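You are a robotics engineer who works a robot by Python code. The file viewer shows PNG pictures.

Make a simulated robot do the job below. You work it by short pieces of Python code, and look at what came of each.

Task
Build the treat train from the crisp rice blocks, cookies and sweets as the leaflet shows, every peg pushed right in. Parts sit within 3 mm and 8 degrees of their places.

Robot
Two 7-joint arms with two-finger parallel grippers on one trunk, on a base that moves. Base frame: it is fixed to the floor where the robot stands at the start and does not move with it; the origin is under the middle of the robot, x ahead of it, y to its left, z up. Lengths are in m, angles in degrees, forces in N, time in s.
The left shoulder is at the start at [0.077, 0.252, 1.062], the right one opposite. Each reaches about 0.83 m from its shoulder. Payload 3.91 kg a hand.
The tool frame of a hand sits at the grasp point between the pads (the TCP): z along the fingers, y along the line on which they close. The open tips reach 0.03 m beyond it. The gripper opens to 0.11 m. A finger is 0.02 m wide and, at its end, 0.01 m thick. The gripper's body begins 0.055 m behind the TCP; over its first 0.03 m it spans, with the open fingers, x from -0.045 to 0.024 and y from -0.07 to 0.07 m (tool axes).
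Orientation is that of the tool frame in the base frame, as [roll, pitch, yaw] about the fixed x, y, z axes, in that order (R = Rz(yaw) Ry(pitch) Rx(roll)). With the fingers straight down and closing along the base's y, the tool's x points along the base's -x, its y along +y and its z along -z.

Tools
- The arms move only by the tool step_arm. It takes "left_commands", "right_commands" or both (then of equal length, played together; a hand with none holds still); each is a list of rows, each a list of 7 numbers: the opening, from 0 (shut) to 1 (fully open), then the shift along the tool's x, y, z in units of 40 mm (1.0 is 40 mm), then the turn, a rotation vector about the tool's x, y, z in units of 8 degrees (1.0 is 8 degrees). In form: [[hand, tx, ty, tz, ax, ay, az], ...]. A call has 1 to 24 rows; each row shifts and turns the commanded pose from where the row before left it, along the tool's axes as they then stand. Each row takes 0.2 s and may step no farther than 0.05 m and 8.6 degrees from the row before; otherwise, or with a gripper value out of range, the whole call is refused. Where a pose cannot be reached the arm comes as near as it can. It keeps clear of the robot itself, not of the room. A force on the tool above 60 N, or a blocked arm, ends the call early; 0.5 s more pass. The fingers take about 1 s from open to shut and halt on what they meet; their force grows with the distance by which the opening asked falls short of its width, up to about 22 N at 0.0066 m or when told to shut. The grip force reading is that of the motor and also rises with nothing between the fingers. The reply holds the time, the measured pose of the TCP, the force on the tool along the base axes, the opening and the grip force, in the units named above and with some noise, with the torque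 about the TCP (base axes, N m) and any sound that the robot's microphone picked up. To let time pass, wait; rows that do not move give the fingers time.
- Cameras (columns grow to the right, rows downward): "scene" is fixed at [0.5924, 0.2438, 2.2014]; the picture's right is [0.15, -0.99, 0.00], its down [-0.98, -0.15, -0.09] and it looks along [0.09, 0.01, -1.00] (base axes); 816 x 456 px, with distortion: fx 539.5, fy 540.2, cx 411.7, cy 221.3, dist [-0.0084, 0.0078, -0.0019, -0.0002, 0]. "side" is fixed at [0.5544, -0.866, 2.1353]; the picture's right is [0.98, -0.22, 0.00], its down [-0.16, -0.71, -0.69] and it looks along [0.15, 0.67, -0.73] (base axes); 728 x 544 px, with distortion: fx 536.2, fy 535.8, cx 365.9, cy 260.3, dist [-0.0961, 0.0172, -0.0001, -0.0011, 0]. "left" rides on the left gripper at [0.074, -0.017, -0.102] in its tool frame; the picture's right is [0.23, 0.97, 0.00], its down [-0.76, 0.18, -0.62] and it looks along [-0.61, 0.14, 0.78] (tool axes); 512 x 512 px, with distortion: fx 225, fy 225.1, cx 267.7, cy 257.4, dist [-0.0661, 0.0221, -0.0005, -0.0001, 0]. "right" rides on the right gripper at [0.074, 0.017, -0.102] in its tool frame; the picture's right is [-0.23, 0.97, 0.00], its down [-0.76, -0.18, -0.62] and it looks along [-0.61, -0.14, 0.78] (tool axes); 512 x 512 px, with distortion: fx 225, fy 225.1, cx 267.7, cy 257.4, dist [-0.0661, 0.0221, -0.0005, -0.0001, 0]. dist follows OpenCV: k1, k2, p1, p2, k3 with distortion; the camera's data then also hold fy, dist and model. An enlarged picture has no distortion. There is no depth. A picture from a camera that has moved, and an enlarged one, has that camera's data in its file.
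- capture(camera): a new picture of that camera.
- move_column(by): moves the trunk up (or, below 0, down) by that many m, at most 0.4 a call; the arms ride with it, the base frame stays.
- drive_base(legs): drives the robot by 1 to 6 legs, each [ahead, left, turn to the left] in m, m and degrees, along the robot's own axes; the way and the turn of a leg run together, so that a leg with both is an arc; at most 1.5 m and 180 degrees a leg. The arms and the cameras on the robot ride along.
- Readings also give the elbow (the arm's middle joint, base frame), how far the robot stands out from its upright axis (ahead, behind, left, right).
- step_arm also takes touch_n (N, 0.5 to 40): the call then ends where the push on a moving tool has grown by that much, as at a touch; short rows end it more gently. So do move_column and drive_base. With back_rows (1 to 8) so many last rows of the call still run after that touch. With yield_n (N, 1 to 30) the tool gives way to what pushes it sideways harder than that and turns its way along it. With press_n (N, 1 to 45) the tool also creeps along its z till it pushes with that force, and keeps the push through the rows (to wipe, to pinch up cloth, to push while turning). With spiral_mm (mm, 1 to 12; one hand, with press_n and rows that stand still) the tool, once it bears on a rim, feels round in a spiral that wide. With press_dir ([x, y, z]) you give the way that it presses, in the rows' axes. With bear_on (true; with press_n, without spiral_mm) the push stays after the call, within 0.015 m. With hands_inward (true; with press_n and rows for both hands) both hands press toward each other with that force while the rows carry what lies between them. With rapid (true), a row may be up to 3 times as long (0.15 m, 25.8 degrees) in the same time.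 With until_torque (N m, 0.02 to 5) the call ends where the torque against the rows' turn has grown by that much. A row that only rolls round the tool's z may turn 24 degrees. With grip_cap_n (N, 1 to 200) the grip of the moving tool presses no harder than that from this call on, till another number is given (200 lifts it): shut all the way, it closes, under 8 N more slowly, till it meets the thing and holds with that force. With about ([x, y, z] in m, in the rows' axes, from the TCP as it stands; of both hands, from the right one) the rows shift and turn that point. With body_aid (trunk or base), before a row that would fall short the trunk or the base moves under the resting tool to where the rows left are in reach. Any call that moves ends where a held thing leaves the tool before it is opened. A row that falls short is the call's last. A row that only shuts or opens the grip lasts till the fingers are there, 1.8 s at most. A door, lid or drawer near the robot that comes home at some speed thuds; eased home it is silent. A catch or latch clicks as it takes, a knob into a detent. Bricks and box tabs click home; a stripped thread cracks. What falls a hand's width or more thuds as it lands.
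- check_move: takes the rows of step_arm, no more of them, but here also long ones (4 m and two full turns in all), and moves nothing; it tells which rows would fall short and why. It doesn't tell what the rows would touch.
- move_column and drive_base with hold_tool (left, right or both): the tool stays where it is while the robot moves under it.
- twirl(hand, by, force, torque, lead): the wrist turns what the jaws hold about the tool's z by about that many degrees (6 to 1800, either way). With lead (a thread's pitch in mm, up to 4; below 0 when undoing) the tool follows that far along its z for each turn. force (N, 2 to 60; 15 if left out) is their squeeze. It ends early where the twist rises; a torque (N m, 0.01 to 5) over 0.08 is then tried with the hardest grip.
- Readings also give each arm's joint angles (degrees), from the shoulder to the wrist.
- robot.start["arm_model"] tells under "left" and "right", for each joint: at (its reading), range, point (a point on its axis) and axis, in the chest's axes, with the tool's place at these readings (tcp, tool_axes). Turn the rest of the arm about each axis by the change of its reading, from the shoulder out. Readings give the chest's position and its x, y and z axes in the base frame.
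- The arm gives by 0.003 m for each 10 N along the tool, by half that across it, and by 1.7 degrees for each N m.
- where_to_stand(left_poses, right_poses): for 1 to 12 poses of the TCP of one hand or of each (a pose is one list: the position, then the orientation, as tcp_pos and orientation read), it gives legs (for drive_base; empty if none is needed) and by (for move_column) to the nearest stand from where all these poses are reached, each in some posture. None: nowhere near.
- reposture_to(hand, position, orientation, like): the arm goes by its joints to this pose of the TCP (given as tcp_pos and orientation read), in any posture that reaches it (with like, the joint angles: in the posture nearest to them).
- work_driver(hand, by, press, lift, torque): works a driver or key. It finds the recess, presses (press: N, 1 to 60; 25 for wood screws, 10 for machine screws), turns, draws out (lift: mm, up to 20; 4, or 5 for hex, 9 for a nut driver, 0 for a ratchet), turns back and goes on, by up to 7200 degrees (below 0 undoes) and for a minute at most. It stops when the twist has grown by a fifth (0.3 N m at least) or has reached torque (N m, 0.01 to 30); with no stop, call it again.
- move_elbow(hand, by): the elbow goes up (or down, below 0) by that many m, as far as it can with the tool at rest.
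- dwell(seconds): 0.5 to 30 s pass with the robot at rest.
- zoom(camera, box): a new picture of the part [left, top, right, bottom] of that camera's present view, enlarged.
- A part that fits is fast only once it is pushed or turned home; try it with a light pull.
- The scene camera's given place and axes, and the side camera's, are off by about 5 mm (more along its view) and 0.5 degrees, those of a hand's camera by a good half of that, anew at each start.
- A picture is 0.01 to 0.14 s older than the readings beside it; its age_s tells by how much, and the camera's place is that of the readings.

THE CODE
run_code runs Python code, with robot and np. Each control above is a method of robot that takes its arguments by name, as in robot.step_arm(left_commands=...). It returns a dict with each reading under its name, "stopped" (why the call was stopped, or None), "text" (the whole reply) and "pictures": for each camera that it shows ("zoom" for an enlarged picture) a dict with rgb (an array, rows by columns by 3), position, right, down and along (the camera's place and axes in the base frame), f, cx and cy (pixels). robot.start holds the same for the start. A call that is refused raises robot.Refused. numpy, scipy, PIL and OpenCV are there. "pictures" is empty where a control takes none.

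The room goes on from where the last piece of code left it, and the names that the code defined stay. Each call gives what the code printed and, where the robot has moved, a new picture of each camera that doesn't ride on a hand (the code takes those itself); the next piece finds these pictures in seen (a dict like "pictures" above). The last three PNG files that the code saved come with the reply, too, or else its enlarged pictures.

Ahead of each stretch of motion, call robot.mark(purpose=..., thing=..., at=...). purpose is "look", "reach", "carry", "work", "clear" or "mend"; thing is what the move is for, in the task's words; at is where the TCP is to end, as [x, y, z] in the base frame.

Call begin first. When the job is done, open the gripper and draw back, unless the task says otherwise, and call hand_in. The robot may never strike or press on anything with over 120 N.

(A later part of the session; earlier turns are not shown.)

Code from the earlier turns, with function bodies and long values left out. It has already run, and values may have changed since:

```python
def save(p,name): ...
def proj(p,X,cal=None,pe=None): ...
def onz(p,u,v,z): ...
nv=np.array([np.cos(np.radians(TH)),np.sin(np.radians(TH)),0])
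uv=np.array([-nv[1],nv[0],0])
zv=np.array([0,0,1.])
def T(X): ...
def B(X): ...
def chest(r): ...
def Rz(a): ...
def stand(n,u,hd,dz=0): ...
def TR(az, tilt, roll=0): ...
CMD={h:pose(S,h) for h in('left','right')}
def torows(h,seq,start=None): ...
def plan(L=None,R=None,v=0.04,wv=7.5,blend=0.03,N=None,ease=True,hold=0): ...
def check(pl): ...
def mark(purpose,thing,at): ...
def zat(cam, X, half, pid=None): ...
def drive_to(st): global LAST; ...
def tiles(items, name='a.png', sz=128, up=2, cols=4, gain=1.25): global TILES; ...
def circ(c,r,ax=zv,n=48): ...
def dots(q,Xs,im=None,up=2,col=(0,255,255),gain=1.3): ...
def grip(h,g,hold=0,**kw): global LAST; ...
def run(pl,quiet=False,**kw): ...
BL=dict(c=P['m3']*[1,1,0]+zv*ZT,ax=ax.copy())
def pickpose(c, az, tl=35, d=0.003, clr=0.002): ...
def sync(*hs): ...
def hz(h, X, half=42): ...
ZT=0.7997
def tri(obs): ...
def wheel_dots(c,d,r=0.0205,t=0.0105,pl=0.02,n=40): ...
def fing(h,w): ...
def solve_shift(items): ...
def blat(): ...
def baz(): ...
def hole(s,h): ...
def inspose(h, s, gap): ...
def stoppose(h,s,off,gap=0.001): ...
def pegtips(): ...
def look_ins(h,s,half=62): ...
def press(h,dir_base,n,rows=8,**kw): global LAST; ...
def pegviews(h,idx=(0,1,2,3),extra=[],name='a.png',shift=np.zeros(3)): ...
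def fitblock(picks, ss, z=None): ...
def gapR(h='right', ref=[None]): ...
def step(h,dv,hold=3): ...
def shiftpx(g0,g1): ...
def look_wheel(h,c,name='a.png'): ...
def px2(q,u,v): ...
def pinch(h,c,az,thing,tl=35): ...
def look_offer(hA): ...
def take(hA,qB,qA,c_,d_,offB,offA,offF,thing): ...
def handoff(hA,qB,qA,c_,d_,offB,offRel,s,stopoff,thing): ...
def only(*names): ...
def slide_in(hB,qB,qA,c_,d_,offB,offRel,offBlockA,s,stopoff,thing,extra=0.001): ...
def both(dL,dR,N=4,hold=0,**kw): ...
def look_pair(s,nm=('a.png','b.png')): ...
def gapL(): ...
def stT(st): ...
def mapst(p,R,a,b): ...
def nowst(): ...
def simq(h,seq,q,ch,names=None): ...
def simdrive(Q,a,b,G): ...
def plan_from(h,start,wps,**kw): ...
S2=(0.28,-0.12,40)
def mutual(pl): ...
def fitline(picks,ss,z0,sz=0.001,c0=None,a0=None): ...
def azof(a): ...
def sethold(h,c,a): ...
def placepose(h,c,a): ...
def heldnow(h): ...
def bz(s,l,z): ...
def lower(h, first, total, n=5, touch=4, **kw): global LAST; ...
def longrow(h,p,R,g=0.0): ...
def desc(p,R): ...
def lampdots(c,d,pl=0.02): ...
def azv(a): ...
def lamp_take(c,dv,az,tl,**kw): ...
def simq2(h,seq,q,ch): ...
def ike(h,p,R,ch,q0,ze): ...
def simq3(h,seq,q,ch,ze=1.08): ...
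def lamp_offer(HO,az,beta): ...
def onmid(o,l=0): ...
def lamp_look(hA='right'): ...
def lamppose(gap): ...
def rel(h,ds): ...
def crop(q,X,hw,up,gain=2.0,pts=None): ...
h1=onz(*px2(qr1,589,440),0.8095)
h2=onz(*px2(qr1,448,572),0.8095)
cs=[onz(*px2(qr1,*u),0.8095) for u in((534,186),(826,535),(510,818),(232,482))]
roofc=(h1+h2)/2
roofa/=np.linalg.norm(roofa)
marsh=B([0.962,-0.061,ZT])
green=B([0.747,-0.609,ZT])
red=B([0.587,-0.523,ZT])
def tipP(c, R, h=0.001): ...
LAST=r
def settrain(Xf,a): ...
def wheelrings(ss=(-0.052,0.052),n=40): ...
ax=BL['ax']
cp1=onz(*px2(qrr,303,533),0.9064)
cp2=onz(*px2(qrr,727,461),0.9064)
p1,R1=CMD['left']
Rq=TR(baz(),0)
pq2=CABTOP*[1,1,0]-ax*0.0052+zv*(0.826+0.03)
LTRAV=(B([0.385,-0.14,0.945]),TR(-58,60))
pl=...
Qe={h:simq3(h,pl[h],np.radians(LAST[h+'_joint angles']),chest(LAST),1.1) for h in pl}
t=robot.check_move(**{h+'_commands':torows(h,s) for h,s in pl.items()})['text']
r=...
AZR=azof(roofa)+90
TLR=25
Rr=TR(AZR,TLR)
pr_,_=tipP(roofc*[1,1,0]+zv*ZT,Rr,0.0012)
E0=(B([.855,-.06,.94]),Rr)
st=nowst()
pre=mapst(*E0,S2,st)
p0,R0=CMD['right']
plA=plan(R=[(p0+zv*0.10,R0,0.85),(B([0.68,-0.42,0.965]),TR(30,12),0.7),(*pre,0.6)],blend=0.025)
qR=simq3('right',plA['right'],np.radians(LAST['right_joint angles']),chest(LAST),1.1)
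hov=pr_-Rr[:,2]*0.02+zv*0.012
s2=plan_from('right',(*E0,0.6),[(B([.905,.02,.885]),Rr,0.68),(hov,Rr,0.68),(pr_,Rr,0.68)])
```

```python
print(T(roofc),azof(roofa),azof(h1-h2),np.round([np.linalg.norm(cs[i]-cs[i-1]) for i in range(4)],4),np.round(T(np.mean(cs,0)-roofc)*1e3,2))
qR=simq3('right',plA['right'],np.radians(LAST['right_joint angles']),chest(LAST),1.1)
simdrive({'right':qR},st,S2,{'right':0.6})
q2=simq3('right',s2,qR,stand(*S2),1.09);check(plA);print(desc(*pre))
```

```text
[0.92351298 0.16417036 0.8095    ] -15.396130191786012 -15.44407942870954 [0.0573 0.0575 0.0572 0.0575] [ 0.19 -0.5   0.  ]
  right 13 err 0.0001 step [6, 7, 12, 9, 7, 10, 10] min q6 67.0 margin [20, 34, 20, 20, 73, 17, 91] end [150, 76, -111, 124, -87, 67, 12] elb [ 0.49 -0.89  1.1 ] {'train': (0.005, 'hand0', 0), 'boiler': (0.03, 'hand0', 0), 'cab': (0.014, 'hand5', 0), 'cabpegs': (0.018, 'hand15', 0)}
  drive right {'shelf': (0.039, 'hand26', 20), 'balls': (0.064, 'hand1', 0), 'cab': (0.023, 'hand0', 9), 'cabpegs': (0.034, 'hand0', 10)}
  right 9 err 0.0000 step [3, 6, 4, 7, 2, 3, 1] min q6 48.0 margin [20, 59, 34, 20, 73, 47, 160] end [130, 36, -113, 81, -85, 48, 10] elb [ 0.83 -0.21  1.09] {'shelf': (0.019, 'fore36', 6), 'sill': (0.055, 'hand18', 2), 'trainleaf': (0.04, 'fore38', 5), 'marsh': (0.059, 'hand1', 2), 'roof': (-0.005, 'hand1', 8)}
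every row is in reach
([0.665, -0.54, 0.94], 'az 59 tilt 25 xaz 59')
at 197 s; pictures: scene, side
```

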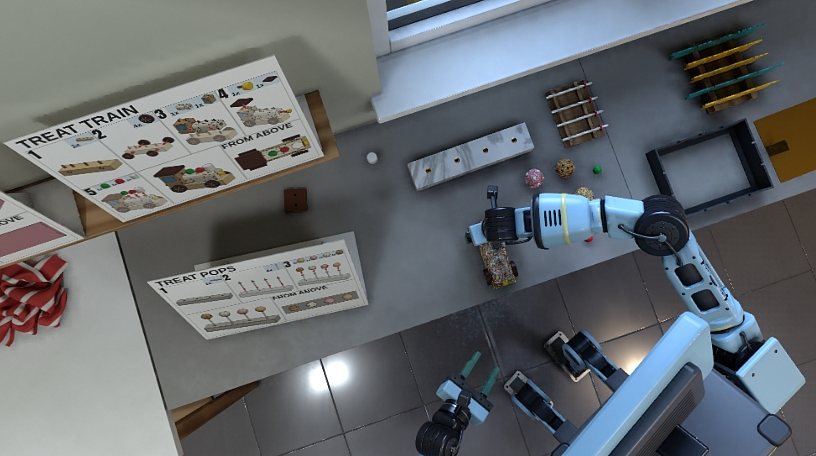

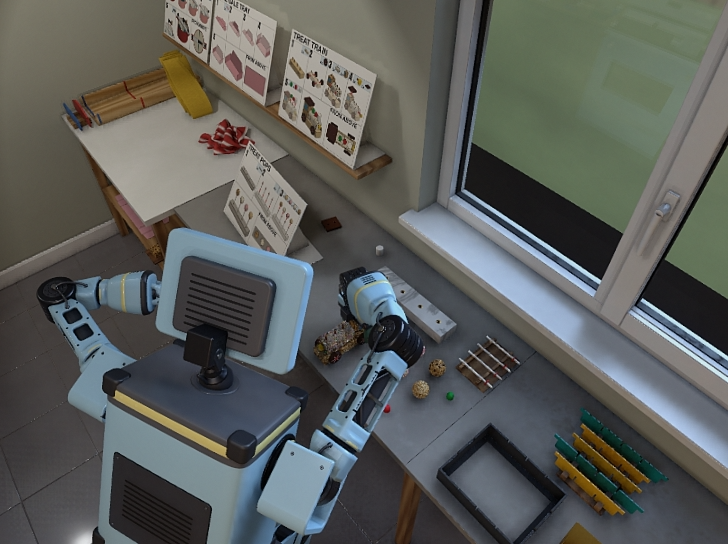

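```python
TLR=32;Rr=TR(AZR,TLR);pr_,_=pickpose(roofc*[1,1,0]+zv*ZT,AZR,TLR,0.003,0.0012)
E0=(B([.855,-.06,.947]),Rr);pre=mapst(*E0,S2,st)
plA=plan(R=[(p0+zv*0.105,R0,0.85),(B([0.68,-0.42,0.97]),TR(30,15),0.68),(*pre,0.5)],blend=0.025)
qR=simq3('right',plA['right'],np.radians(LAST['right_joint angles']),chest(LAST),1.1)
simdrive({'right':qR},st,S2,{'right':0.5})
hov=pr_-Rr[:,2]*0.02+zv*0.010
s2=plan_from('right',(*E0,0.5),[(B([.90,.02,.885]),Rr,0.68),(hov,Rr,0.68),(pr_,Rr,0.68)]);q2=simq3('right',s2,qR,stand(*S2),1.09)
mark('clear','rear wheels',pre[0])
r=run(plA)
if not r['stopped']:
    V4={'scene':zat('scene',bz(0,0,0.86),40),'side':zat('side',bz(0,0,0.86),30),'left':hz('left',bz(0,0,0.86),80)}
    save(V4['scene']['rgb'],'a.png')
    mark('reach','chocolate roof',E0[0])
    r=drive_to(S2)
```

```text
right 14 err 0.0000 step [9, 7, 12, 9, 8, 10, 10] min q6 59.0 margin [10, 34, 20, 18, 70, 16, 91] end [160, 80, -122, 126, -88, 59, 12] elb [ 0.48 -0.9   1.1 ] {'train': (0.005, 'hand0', 0), 'boiler': (0.03, 'hand0', 0), 'cab': (0.014, 'hand5', 0), 'cabpegs': (0.017, 'hand15', 0)}
  drive right {'shelf': (0.049, 'hand26', 20), 'cab': (0.033, 'hand0', 9), 'cabpegs': (0.042, 'hand0', 9)}
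  right 9 err 0.0000 step [5, 6, 3, 7, 2, 4, 1] min q6 39.0 margin [10, 62, 25, 18, 70, 55, 157] end [131, 39, -115, 85, -89, 39, 14] elb [ 0.83 -0.23  1.09] {'table': (0.057, 'hand8', 8), 'shelf': (0.033, 'hand26', 1), 'sill': (0.058, 'hand18', 2), 'trainleaf': (0.059, 'fore38', 5), 'roof': (-0.004, 'hand0', 8)}
t 200.4 stopped: None
left T [ 0.3866 -0.1415  0.9471] err mm [-0.3 -1.2 -0.1] deg 0.06 F [ 0.4 -0.7  0. ] w 0.0436 gf 0.1 q [135, 76, -108, 135, -52, 32, -47] elb [0.03 0.15 1.08]
right T [ 0.6644 -0.5403  0.9462] err mm [-0.2 -0.6 -0.8] deg 0.28 F [0.1 0.5 0.7] w 0.0549 gf 0.1 q [150, 80, -111, 126, -89, 61, 11] elb [ 0.48 -0.9   1.09]
right joints allow a turn about the tool's z of: [160.0, -180.0]
leg [0.332075   0.17622017] 15.33763667544141
stand [ 0.28396741 -0.12343181  0.        ] 39.662363324558584
t 203.1 stopped: None
left T [0.4829 0.2486 0.9472] err mm [0. 0. 0.] deg 0.00 F [-0.   0.1 -0.1] w 0.0436 gf 0.0 q [135, 76, -108, 135, -52, 32, -47] elb [0.06 0.44 1.08]
right T [ 0.8572 -0.0652  0.9453] err mm [0. 0. 0.] deg 0.00 F [ 0.  -0.4  0.5] w 0.0549 gf 0.1 q [150, 80, -111, 126, -89, 61, 11] elb [ 0.77 -0.47  1.09]
at 203 s; pictures: scene, side, a.png
```

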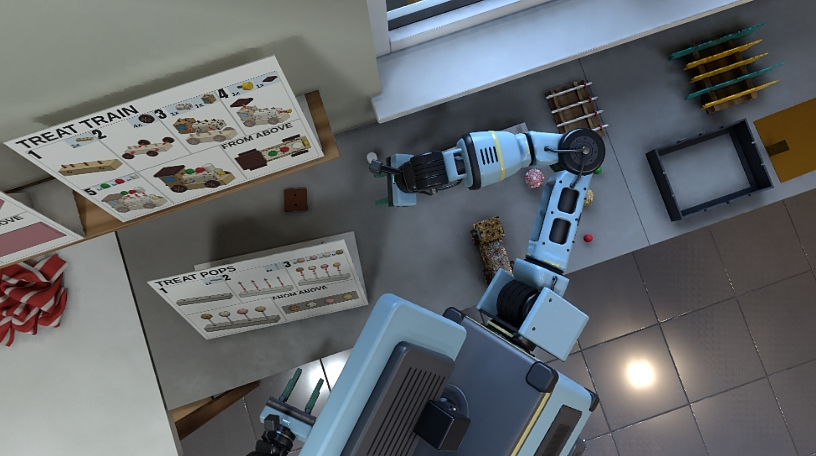

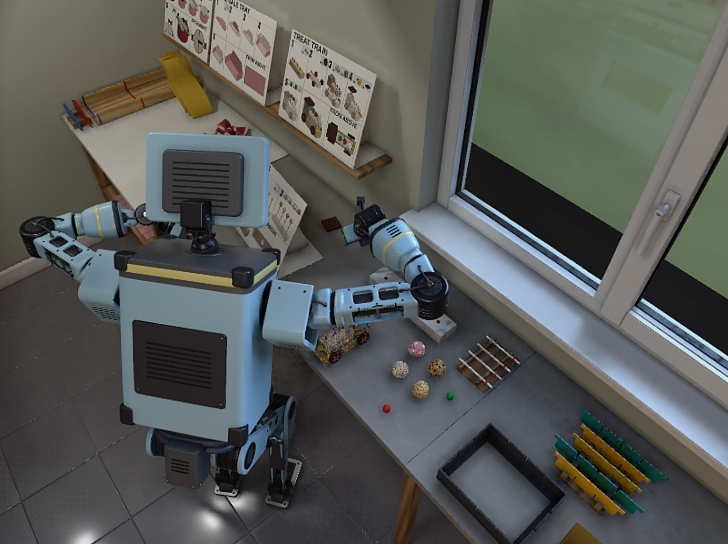

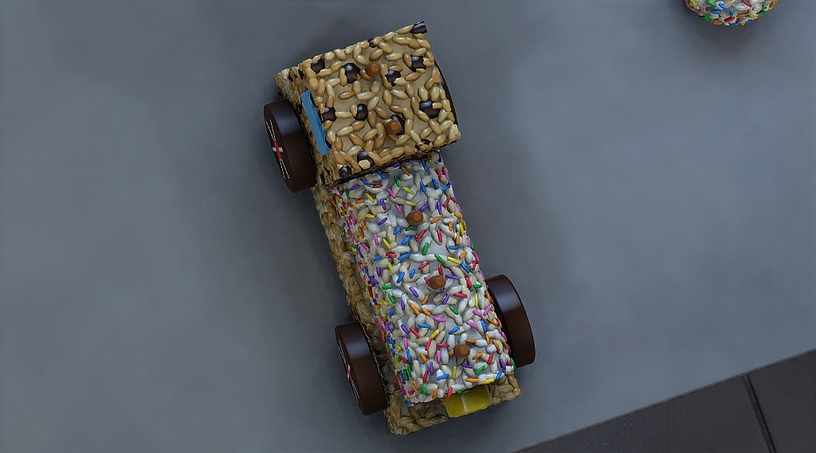

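```python
sync()
qm1=hz('right',B([0.962,-0.061,0.815]),35);qro0=hz('right',roofc,45)
pl=plan(R=[(B([.90,.02,.885]),Rr,0.68),(hov,Rr,0.68)],hold=1)
simq3('right',pl['right'],np.radians(LAST['right_joint angles']),chest(LAST),1.09)
mark('reach','chocolate roof',hov)
r=run(pl)
def roofdots(c,a,th=0.0095):
    b=np.cross(zv,a);E=[]
    for sx in(-1,1):
        for t in np.linspace(-1,1,9): E+=[c+(a*sx+b*t)*0.0287,c+(b*sx+a*t)*0.0287]
        for sy in(-1,1): E.append(c+(a*sx+b*sy)*0.0287-zv*th)
    return np.vstack([E,circ(c+a*0.013,0.0038,zv,12),circ(c-a*0.013,0.0038,zv,12)])
qro1=hz('right',roofc,85);save(dots(qro1,roofdots(roofc,roofa),gain=1.8),'a.png');save(dots(qro0,roofdots(roofc,roofa),gain=1.8),'b.png');save(dots(qm1,np.vstack([circ(marsh,0.01285),circ(marsh+zv*0.03,0.01285)]),gain=1.3),'c.png')
```

```text
right 9 err 0.0000 step [5, 7, 2, 7, 2, 4, 1] min q6 45.0 margin [20, 65, 36, 18, 69, 54, 156] end [131, 42, -110, 89, -91, 45, 15] elb [ 0.84 -0.25  1.09] {'shelf': (0.03, 'fore36', 7), 'sill': (0.057, 'hand18', 2), 'trainleaf': (0.058, 'fore38', 5), 'roof': (0.022, 'hand1', 8)}
t 205.7 stopped: None
left T [0.4827 0.2485 0.9474] err mm [ 0.1 -0.5  0.4] deg 0.15 F [0.  0.7 0.2] w 0.0436 gf 0.1 q [136, 76, -107, 136, -52, 33, -46] elb [0.07 0.43 1.07]
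right T [0.9171 0.1426 0.8603] err mm [-0.9 -1.3  1.7] deg 0.13 F [-0.7  0.5  0. ] w 0.0742 gf 0.1 q [133, 41, -111, 89, -90, 44, 14] elb [ 0.83 -0.25  1.09]
right joints allow a turn about the tool's z of: [150.0, -180.0]
at 206 s; pictures: scene, side, a.png, b.png, c.png
```

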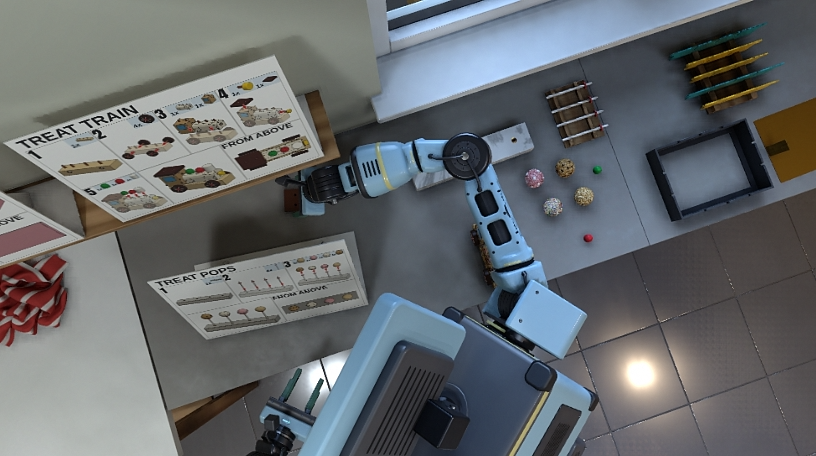

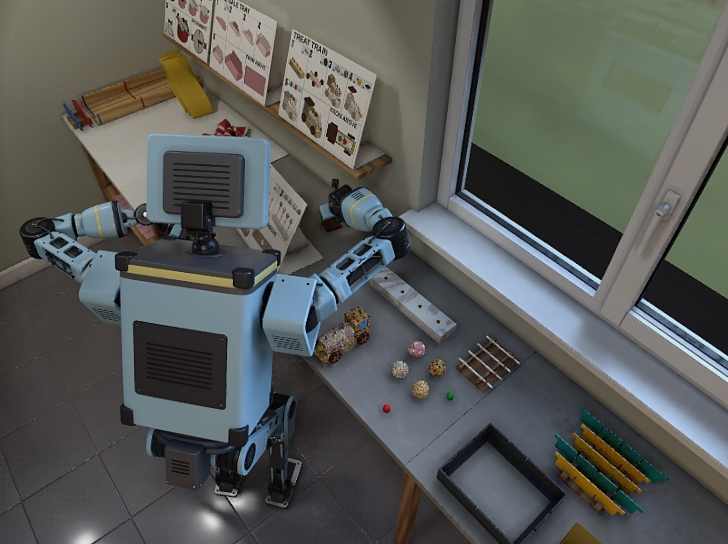

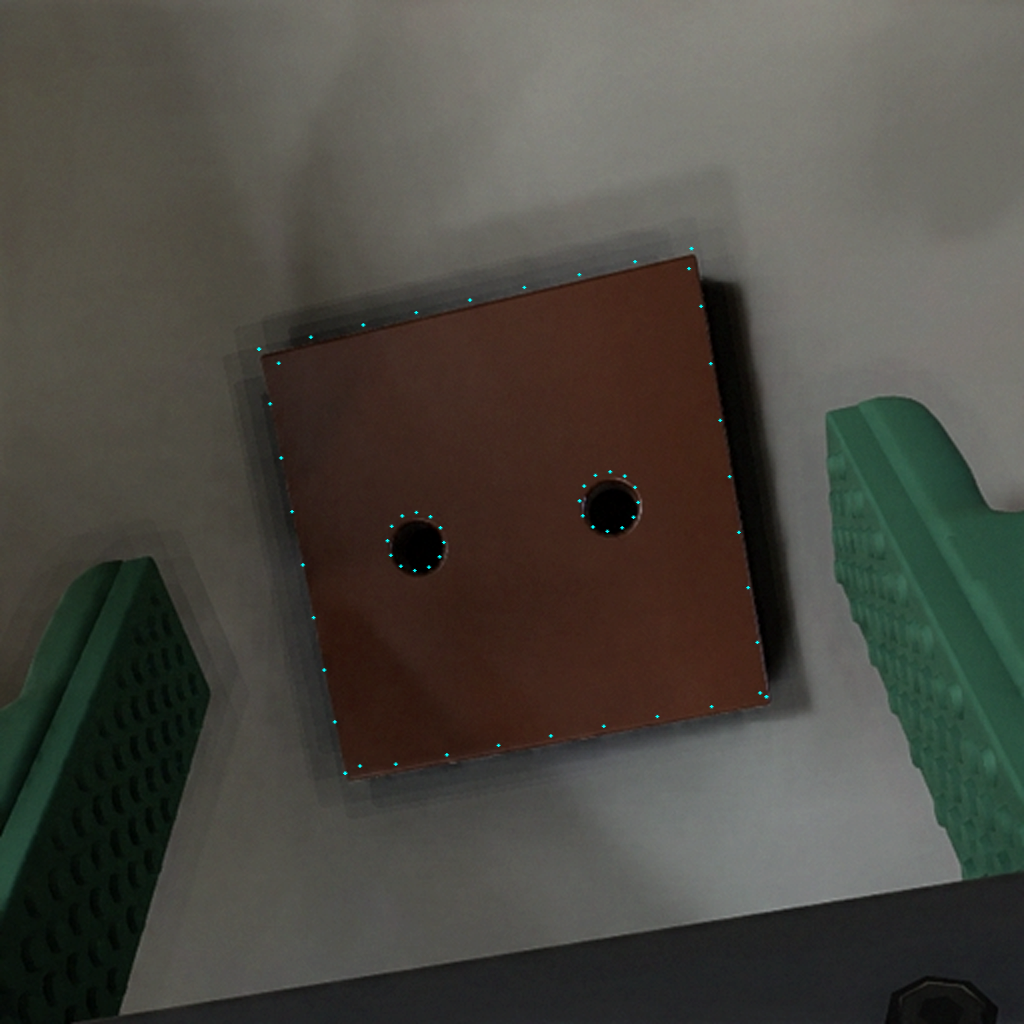

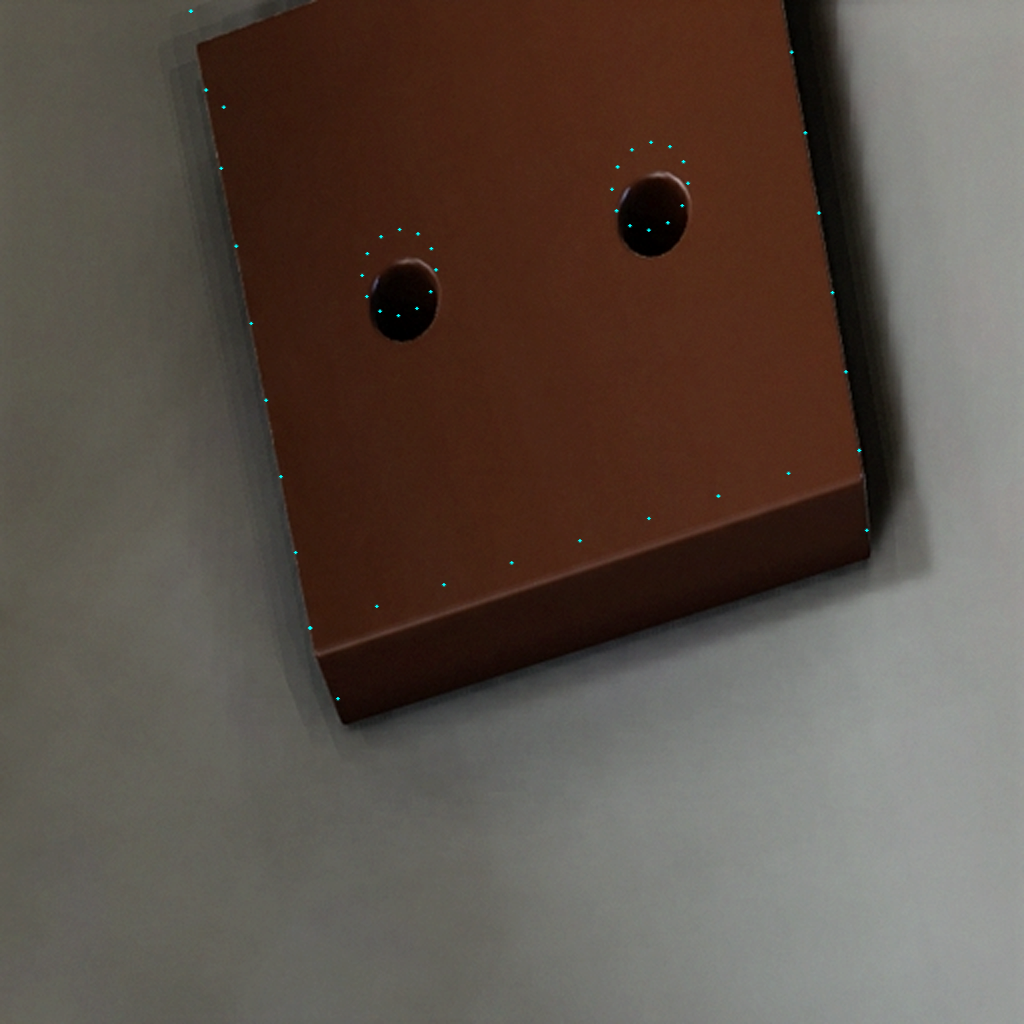

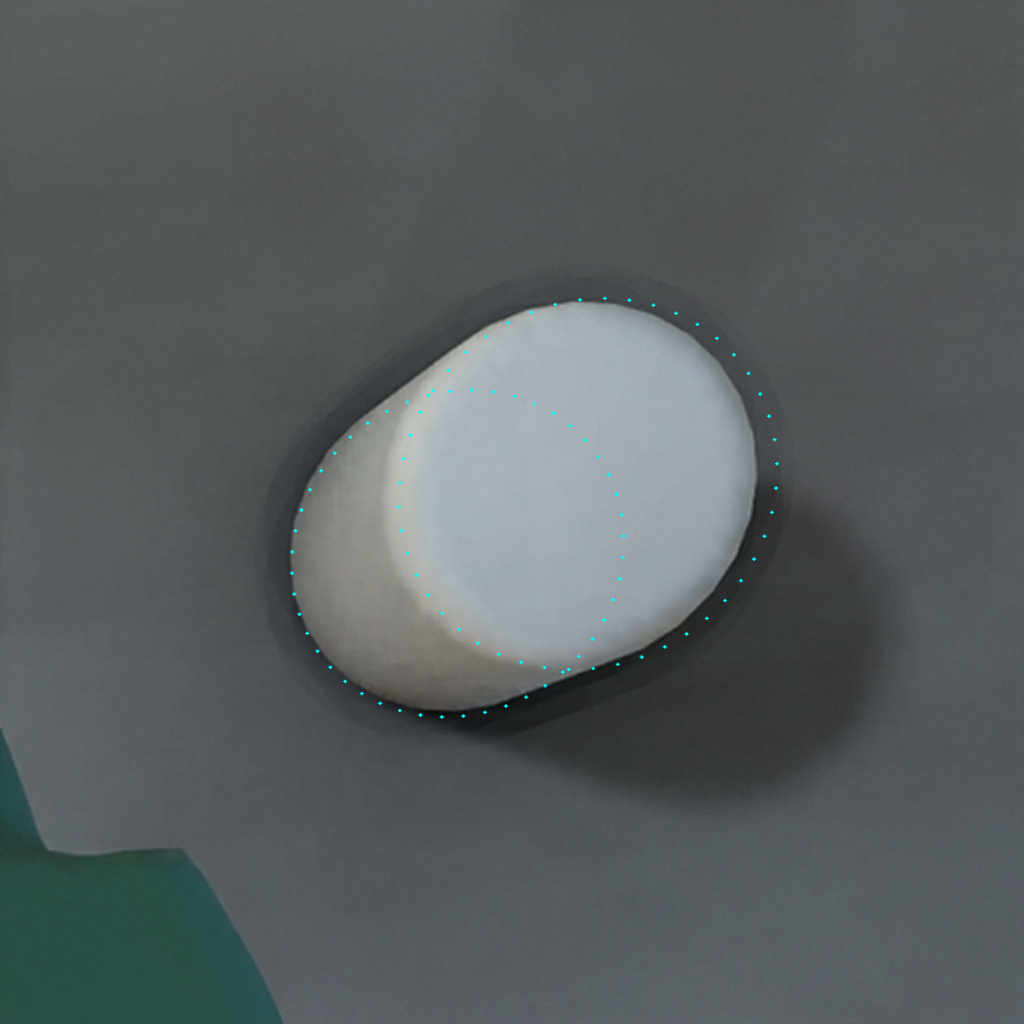

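```python
Ha=tri([px2(qro1,611,507),px2(qro0,654,214)]);Hb=tri([px2(qro1,418,547),px2(qro0,404,300)]);print(T(Ha[0]),T(Hb[0]),Ha[1],np.linalg.norm(Ha[0]-Hb[0]))
Cb=tri([px2(qro1,346,777),px2(qro0,316,655)]);print(T(Cb[0]),'bottom corner z if below top corner:',[np.round((proj(qro0,Cb[0]-zv*t)+.5)*2).tolist() for t in(0.008,0.009,0.01)])
zr=(Ha[0][2]+Hb[0][2])/2;zr=min(max(zr,0.8080),0.8097)
h1=onz(*px2(qro1,611,507),zr);h2=onz(*px2(qro1,418,547),zr);roofc=(h1+h2)/2;print(T(roofc),azof(h1-h2))
pr_,Rr=pickpose(roofc-zv*0.0095,AZR,TLR,0.003,0.0013)
sync('right')
mark('reach','chocolate roof',pr_)
r=run(plan(R=[(pr_,Rr,0.68)],N=3,hold=1))
r=grip('right',0.0)
qro2=hz('right',roofc,85);save(dots(qro2,roofdots(roofc,roofa),gain=1.8),'a.png')
```

```text
[0.93595863 0.16010841 0.80731333] [0.91066451 0.16704708 0.80729129] [0.0001 0.0001] 0.026228575040119984
[0.88762699 0.14347173 0.80711236] bottom corner z if below top corner: [[338.0, 714.0], [341.0, 721.0], [344.0, 728.0]]
[0.92342068 0.16348059 0.808     ] -15.333068197616308
t 206.7 stopped: None
left T [0.4829 0.2487 0.9474] err mm [ 0.3 -0.4  0.4] deg 0.15 F [ 0.3 -1.1 -0.4] w 0.0436 gf 0.1 q [136, 76, -107, 136, -52, 33, -46] elb [0.07 0.43 1.07]
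right T [0.9206 0.1556 0.8295] err mm [-0.1  2.2 -1. ] deg 0.21 F [ 0.3 -0.6  0.2] w 0.0742 gf 0.0 q [129, 39, -111, 85, -91, 42, 14] elb [ 0.83 -0.23  1.08]
right joints allow a turn about the tool's z of: [150.0, -180.0]
t 207.8 stopped: None
left T [0.4827 0.2485 0.9474] err mm [ 0.1 -0.5  0.4] deg 0.15 F [-0.3  0.6  0.5] w 0.0436 gf 0.1 q [136, 76, -107, 136, -52, 33, -46] elb [0.07 0.43 1.07]
right T [0.9205 0.1555 0.8298] err mm [-0.1  2.1 -0.7] deg 0.29 F [ 0.5 -0.1 -0.3] w 0.0568 gf 21.9 q [129, 39, -112, 86, -91, 42, 15] elb [ 0.84 -0.23  1.08]
right joints allow a turn about the tool's z of: [150.0, -180.0]
at 208 s; pictures: scene, side, a.png
```

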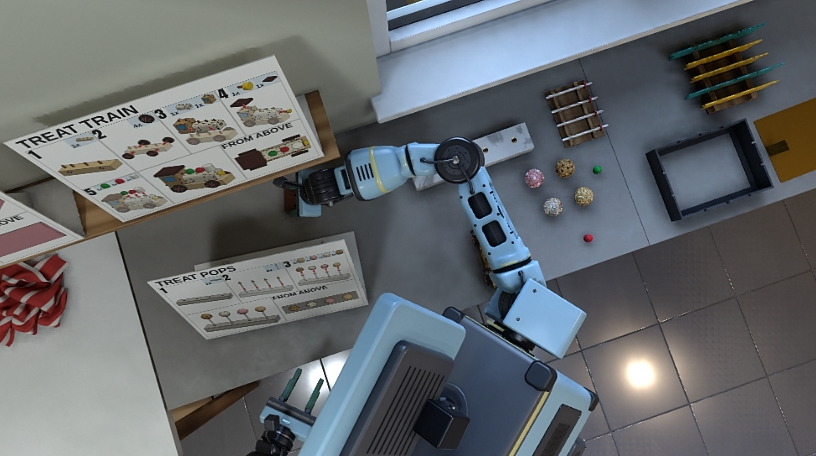

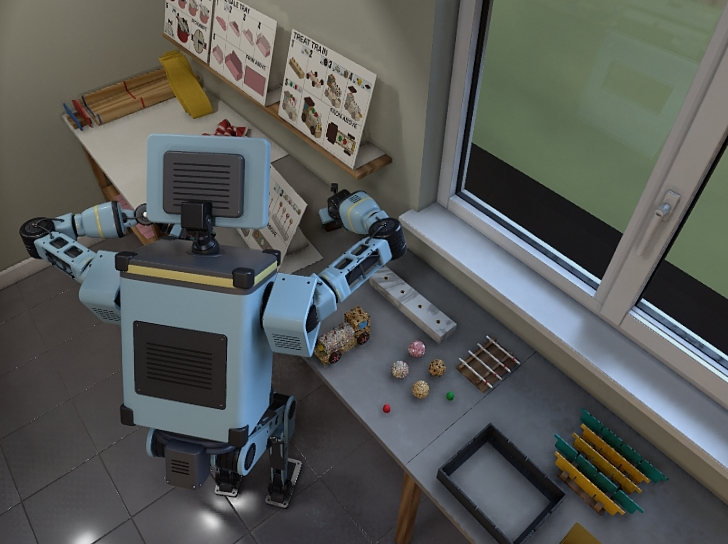

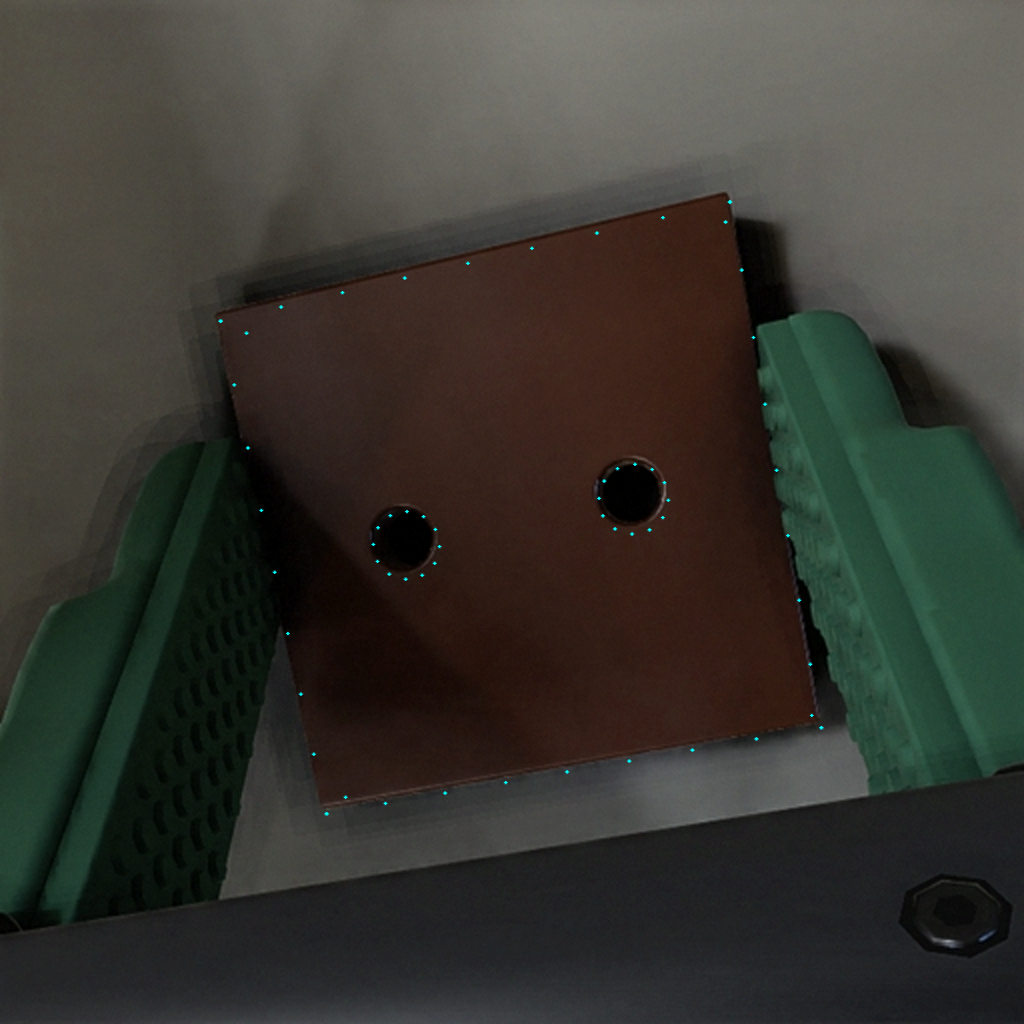

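```python
RTH=0.0093
h1=onz(*px2(qro2,631,491),zr);h2=onz(*px2(qro2,403,539),zr);a=(h1-h2)/np.linalg.norm(h1-h2);print(np.linalg.norm(h1-h2),azof(a))
sethold('right',(h1+h2)/2,a)
sync('right');p0,R0=CMD['right'];S3=(0.235,-0.235,14)
pl=plan(R=[(p0+zv*0.022-azv(AZR)*0.008,R0,0),(B([.90,.02,.885]),R0,0),(E0[0],R0,0)])
qR=simq3('right',pl['right'],np.radians(LAST['right_joint angles']),chest(LAST),1.09)
simdrive({'right':qR,'left':np.radians(LAST['left_joint angles'])},nowst(),S3,{'right':0.55,'left':0.4})
mark('carry','chocolate roof',E0[0])
r=run(pl)
hc,hF=heldnow('right');q=hz('right',hc,85);save(dots(q,roofdots(hc,hF[:,0]),gain=1.5),'a.png')
qm2=hz('right',B([0.962,-0.061,0.815]),35)
if r['right_gripper_width']>0.055 and not r['stopped']:
    mark('carry','chocolate roof',mapst(*CMD['right'],nowst(),S3)[0])
    r=drive_to(S3)
```

```text
0.02611780444089417 -15.04769630817194
held [-3.8  0.  24.1] [-24.97 -25.18  86.78]
  right 9 err 0.0000 step [5, 6, 3, 7, 2, 4, 1] min q6 42.0 margin [19, 62, 33, 18, 70, 54, 156] end [151, 80, -111, 126, -89, 61, 13] elb [ 0.77 -0.46  1.09] {'shelf': (0.033, 'hand26', 6), 'sill': (0.058, 'hand18', 5), 'roof': (0.006, 'hand1', 0)}
  drive right {'shelf': (0.048, 'hand26', 0)}
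  drive left {'pops': (0.068, 'hand0', 17)}
t 210.1 stopped: None
left T [0.4828 0.2486 0.9474] err mm [ 0.2 -0.4  0.4] deg 0.08 F [0.  0.2 0.3] w 0.0436 gf 0.1 q [136, 76, -107, 136, -52, 33, -46] elb [0.07 0.43 1.07]
right T [ 0.8564 -0.062   0.9459] err mm [ 1.4 -2.  -1.1] deg 0.07 F [-0.8 -0.6 -1.5] w 0.0568 gf 21.7 q [147, 80, -107, 126, -89, 62, 12] elb [ 0.77 -0.46  1.08]
right joints allow a turn about the tool's z of: [160.0, -180.0]
leg [-0.09503085 -0.07836446] -25.662363324558584
stand [ 0.2337938  -0.23439454  0.        ] 14.462363324558588
t 212.1 stopped: None
left T [0.5736 0.0134 0.9479] err mm [0. 0. 0.] deg 0.00 F [0.3 1.  0. ] w 0.0436 gf 0.1 q [136, 76, -107, 136, -52, 33, -46] elb [0.28 0.36 1.07]
right T [ 0.7787 -0.4279  0.9476] err mm [0. 0. 0.] deg 0.00 F [ 0.2  0.6 -1.4] w 0.0568 gf 21.6 q [147, 80, -107, 126, -89, 62, 12] elb [ 0.53 -0.75  1.08]
at 212 s; pictures: scene, side, a.png
```

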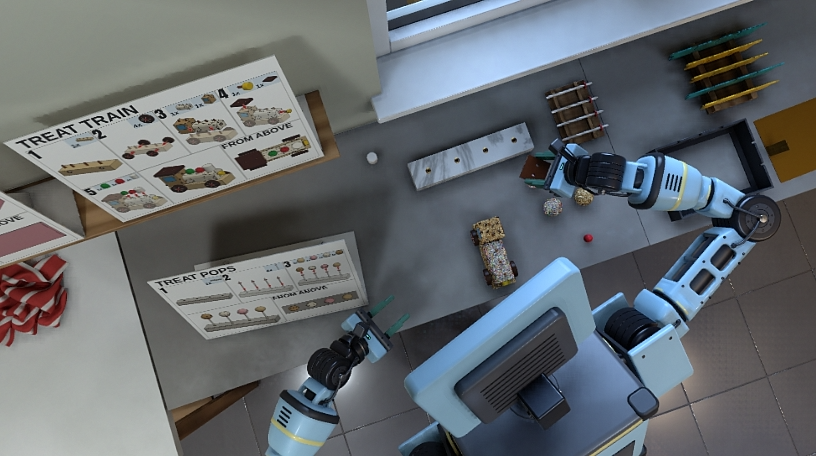

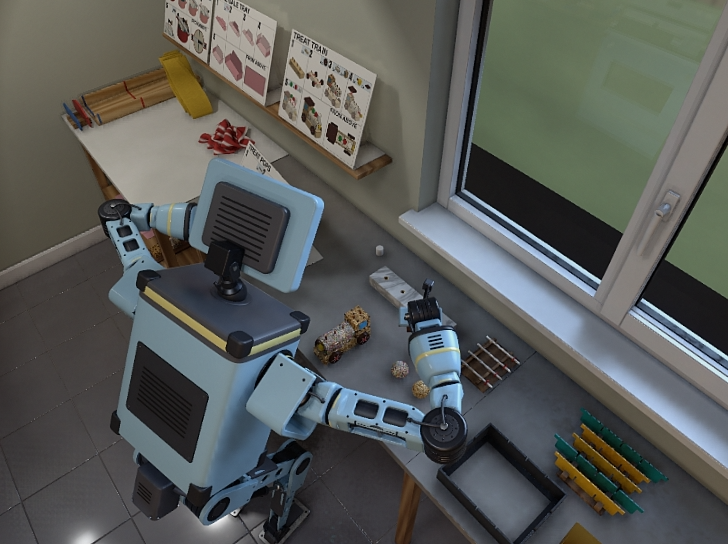

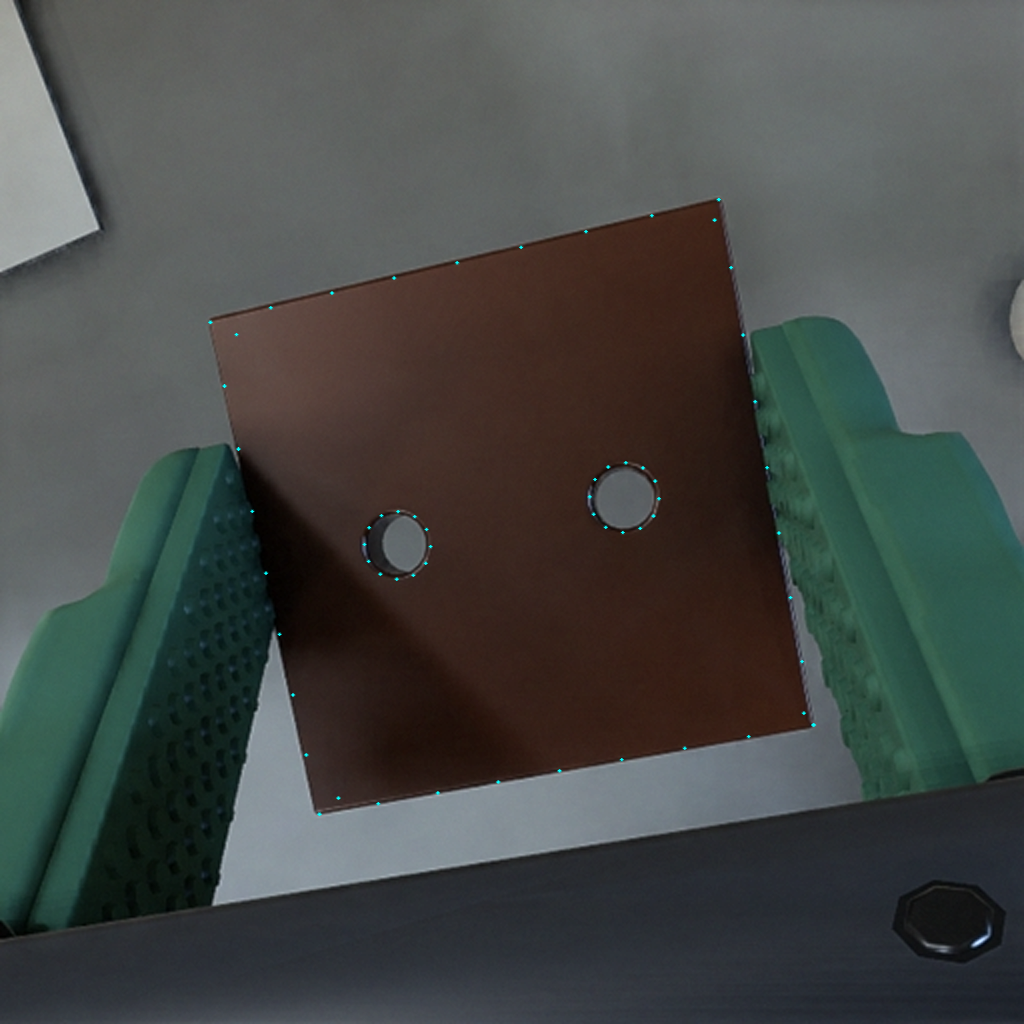

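```python
qt=zat('scene',bz(0.02,0,0.89),38);qsd=zat('side',bz(0.02,0,0.89),22)
def trainpegs(): return [bz(-0.0558,0,0.8895),bz(-0.0248,0,0.8895),bz(0.0042,0,0.8895),bz(0.0442-0.0015,0,0.9064),bz(0.0702-0.0015,0,0.9064)]
tp=trainpegs()
tiles([('sc%d'%i,qt,tp[i]) for i in range(5)]+[('sd%d'%i,qsd,tp[i]) for i in range(5)],sz=50,up=4,cols=5)
qL2=hz('left',bz(0,0,0.87),70);save(dots(qL2,tp),'b.png')
```

```text
at 212 s; pictures: a.png, b.png
```

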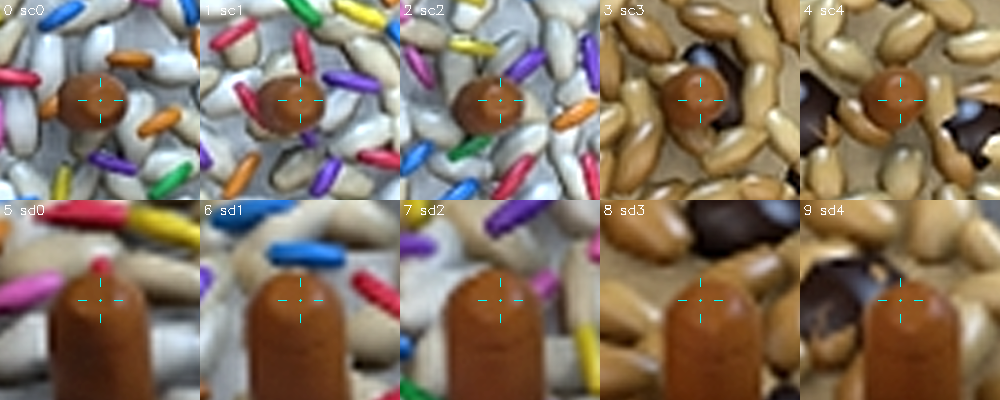

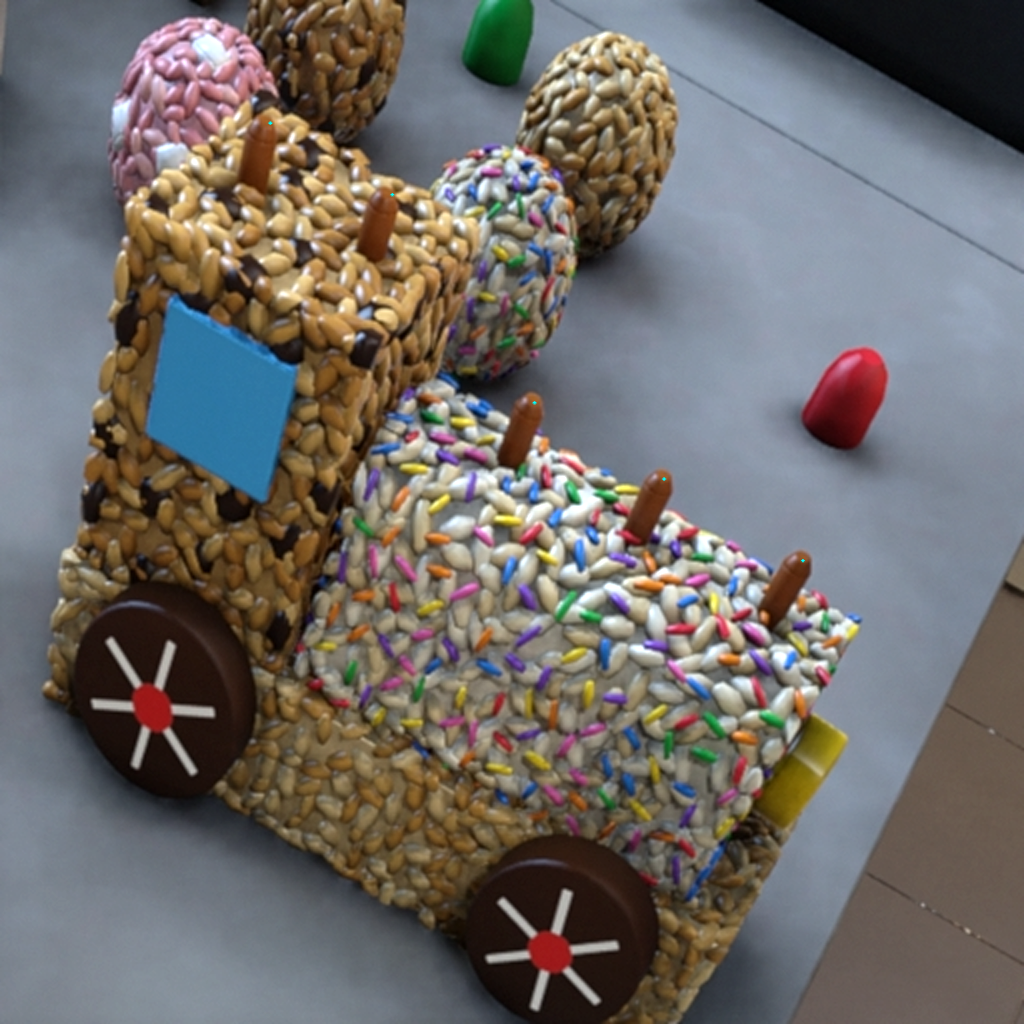

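```python
ax=BL['ax'];cabt=(tp[3]+tp[4])/2
sync();pa,Ra=placepose('right',cabt+zv*(RTH+0.006),ax)
pl=plan(R=[(pa+zv*0.022-uv*0.025+nv*0.012,Ra,0),(pa,Ra,0)],blend=0.02,hold=2)
simq3('right',pl['right'],np.radians(LAST['right_joint angles']),chest(LAST),1.09);check(pl)
mark('carry','chocolate roof',pa)
r=run(pl)
hc,hF=heldnow('right');print('off',np.round(T(hc-cabt)*1e3,2),azof(hF[:,0]))
qro3=hz('right',hc,30)
hb=[hc+hF@[sx*0.013,0,-RTH] for sx in(-1,1)];ht=[hc+hF@[sx*0.013,0,0] for sx in(-1,1)]
save(dots(qro3,np.vstack([circ(x,0.0038,zv,16) for x in ht]+[[tp[3],tp[4]]]),gain=1.6),'a.png')
qL3=hz('left',cabt,22);save(dots(qL3,np.vstack([roofdots(hc,hF[:,0],RTH),tp])),'b.png')
```

```text
right 10 err 0.0000 step [4, 4, 5, 1, 3, 2, 5] min q6 60.0 margin [19, 67, 36, 14, 75, 51, 160] end [134, 62, -93, 130, -78, 60, -7] elb [ 0.61 -0.69  1.09] {'boiler': (0.035, 'hand0', 9), 'cab': (0.02, 'hand1', 7), 'cabpegs': (0.011, 'hand1', 7)}
every row is in reach
t 214.7 stopped: None
left T [0.5736 0.0133 0.9477] err mm [-0.4 -0.1 -0.5] deg 0.13 F [ 1.   0.2 -0.4] w 0.0436 gf 0.0 q [136, 76, -107, 136, -52, 33, -46] elb [0.28 0.36 1.07]
right T [ 0.6858 -0.2843  0.9443] err mm [1.4 1.7 0.2] deg 0.51 F [-0.3 -0.8 -0.1] w 0.0568 gf 21.9 q [143, 61, -103, 130, -75, 56, -8] elb [ 0.61 -0.69  1.12]
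right joints allow a turn about the tool's z of: [190.0, -160.0]
off [ 1.49  1.17 15.71] -0.7409061784384642
at 215 s; pictures: scene, side, a.png, b.png
```

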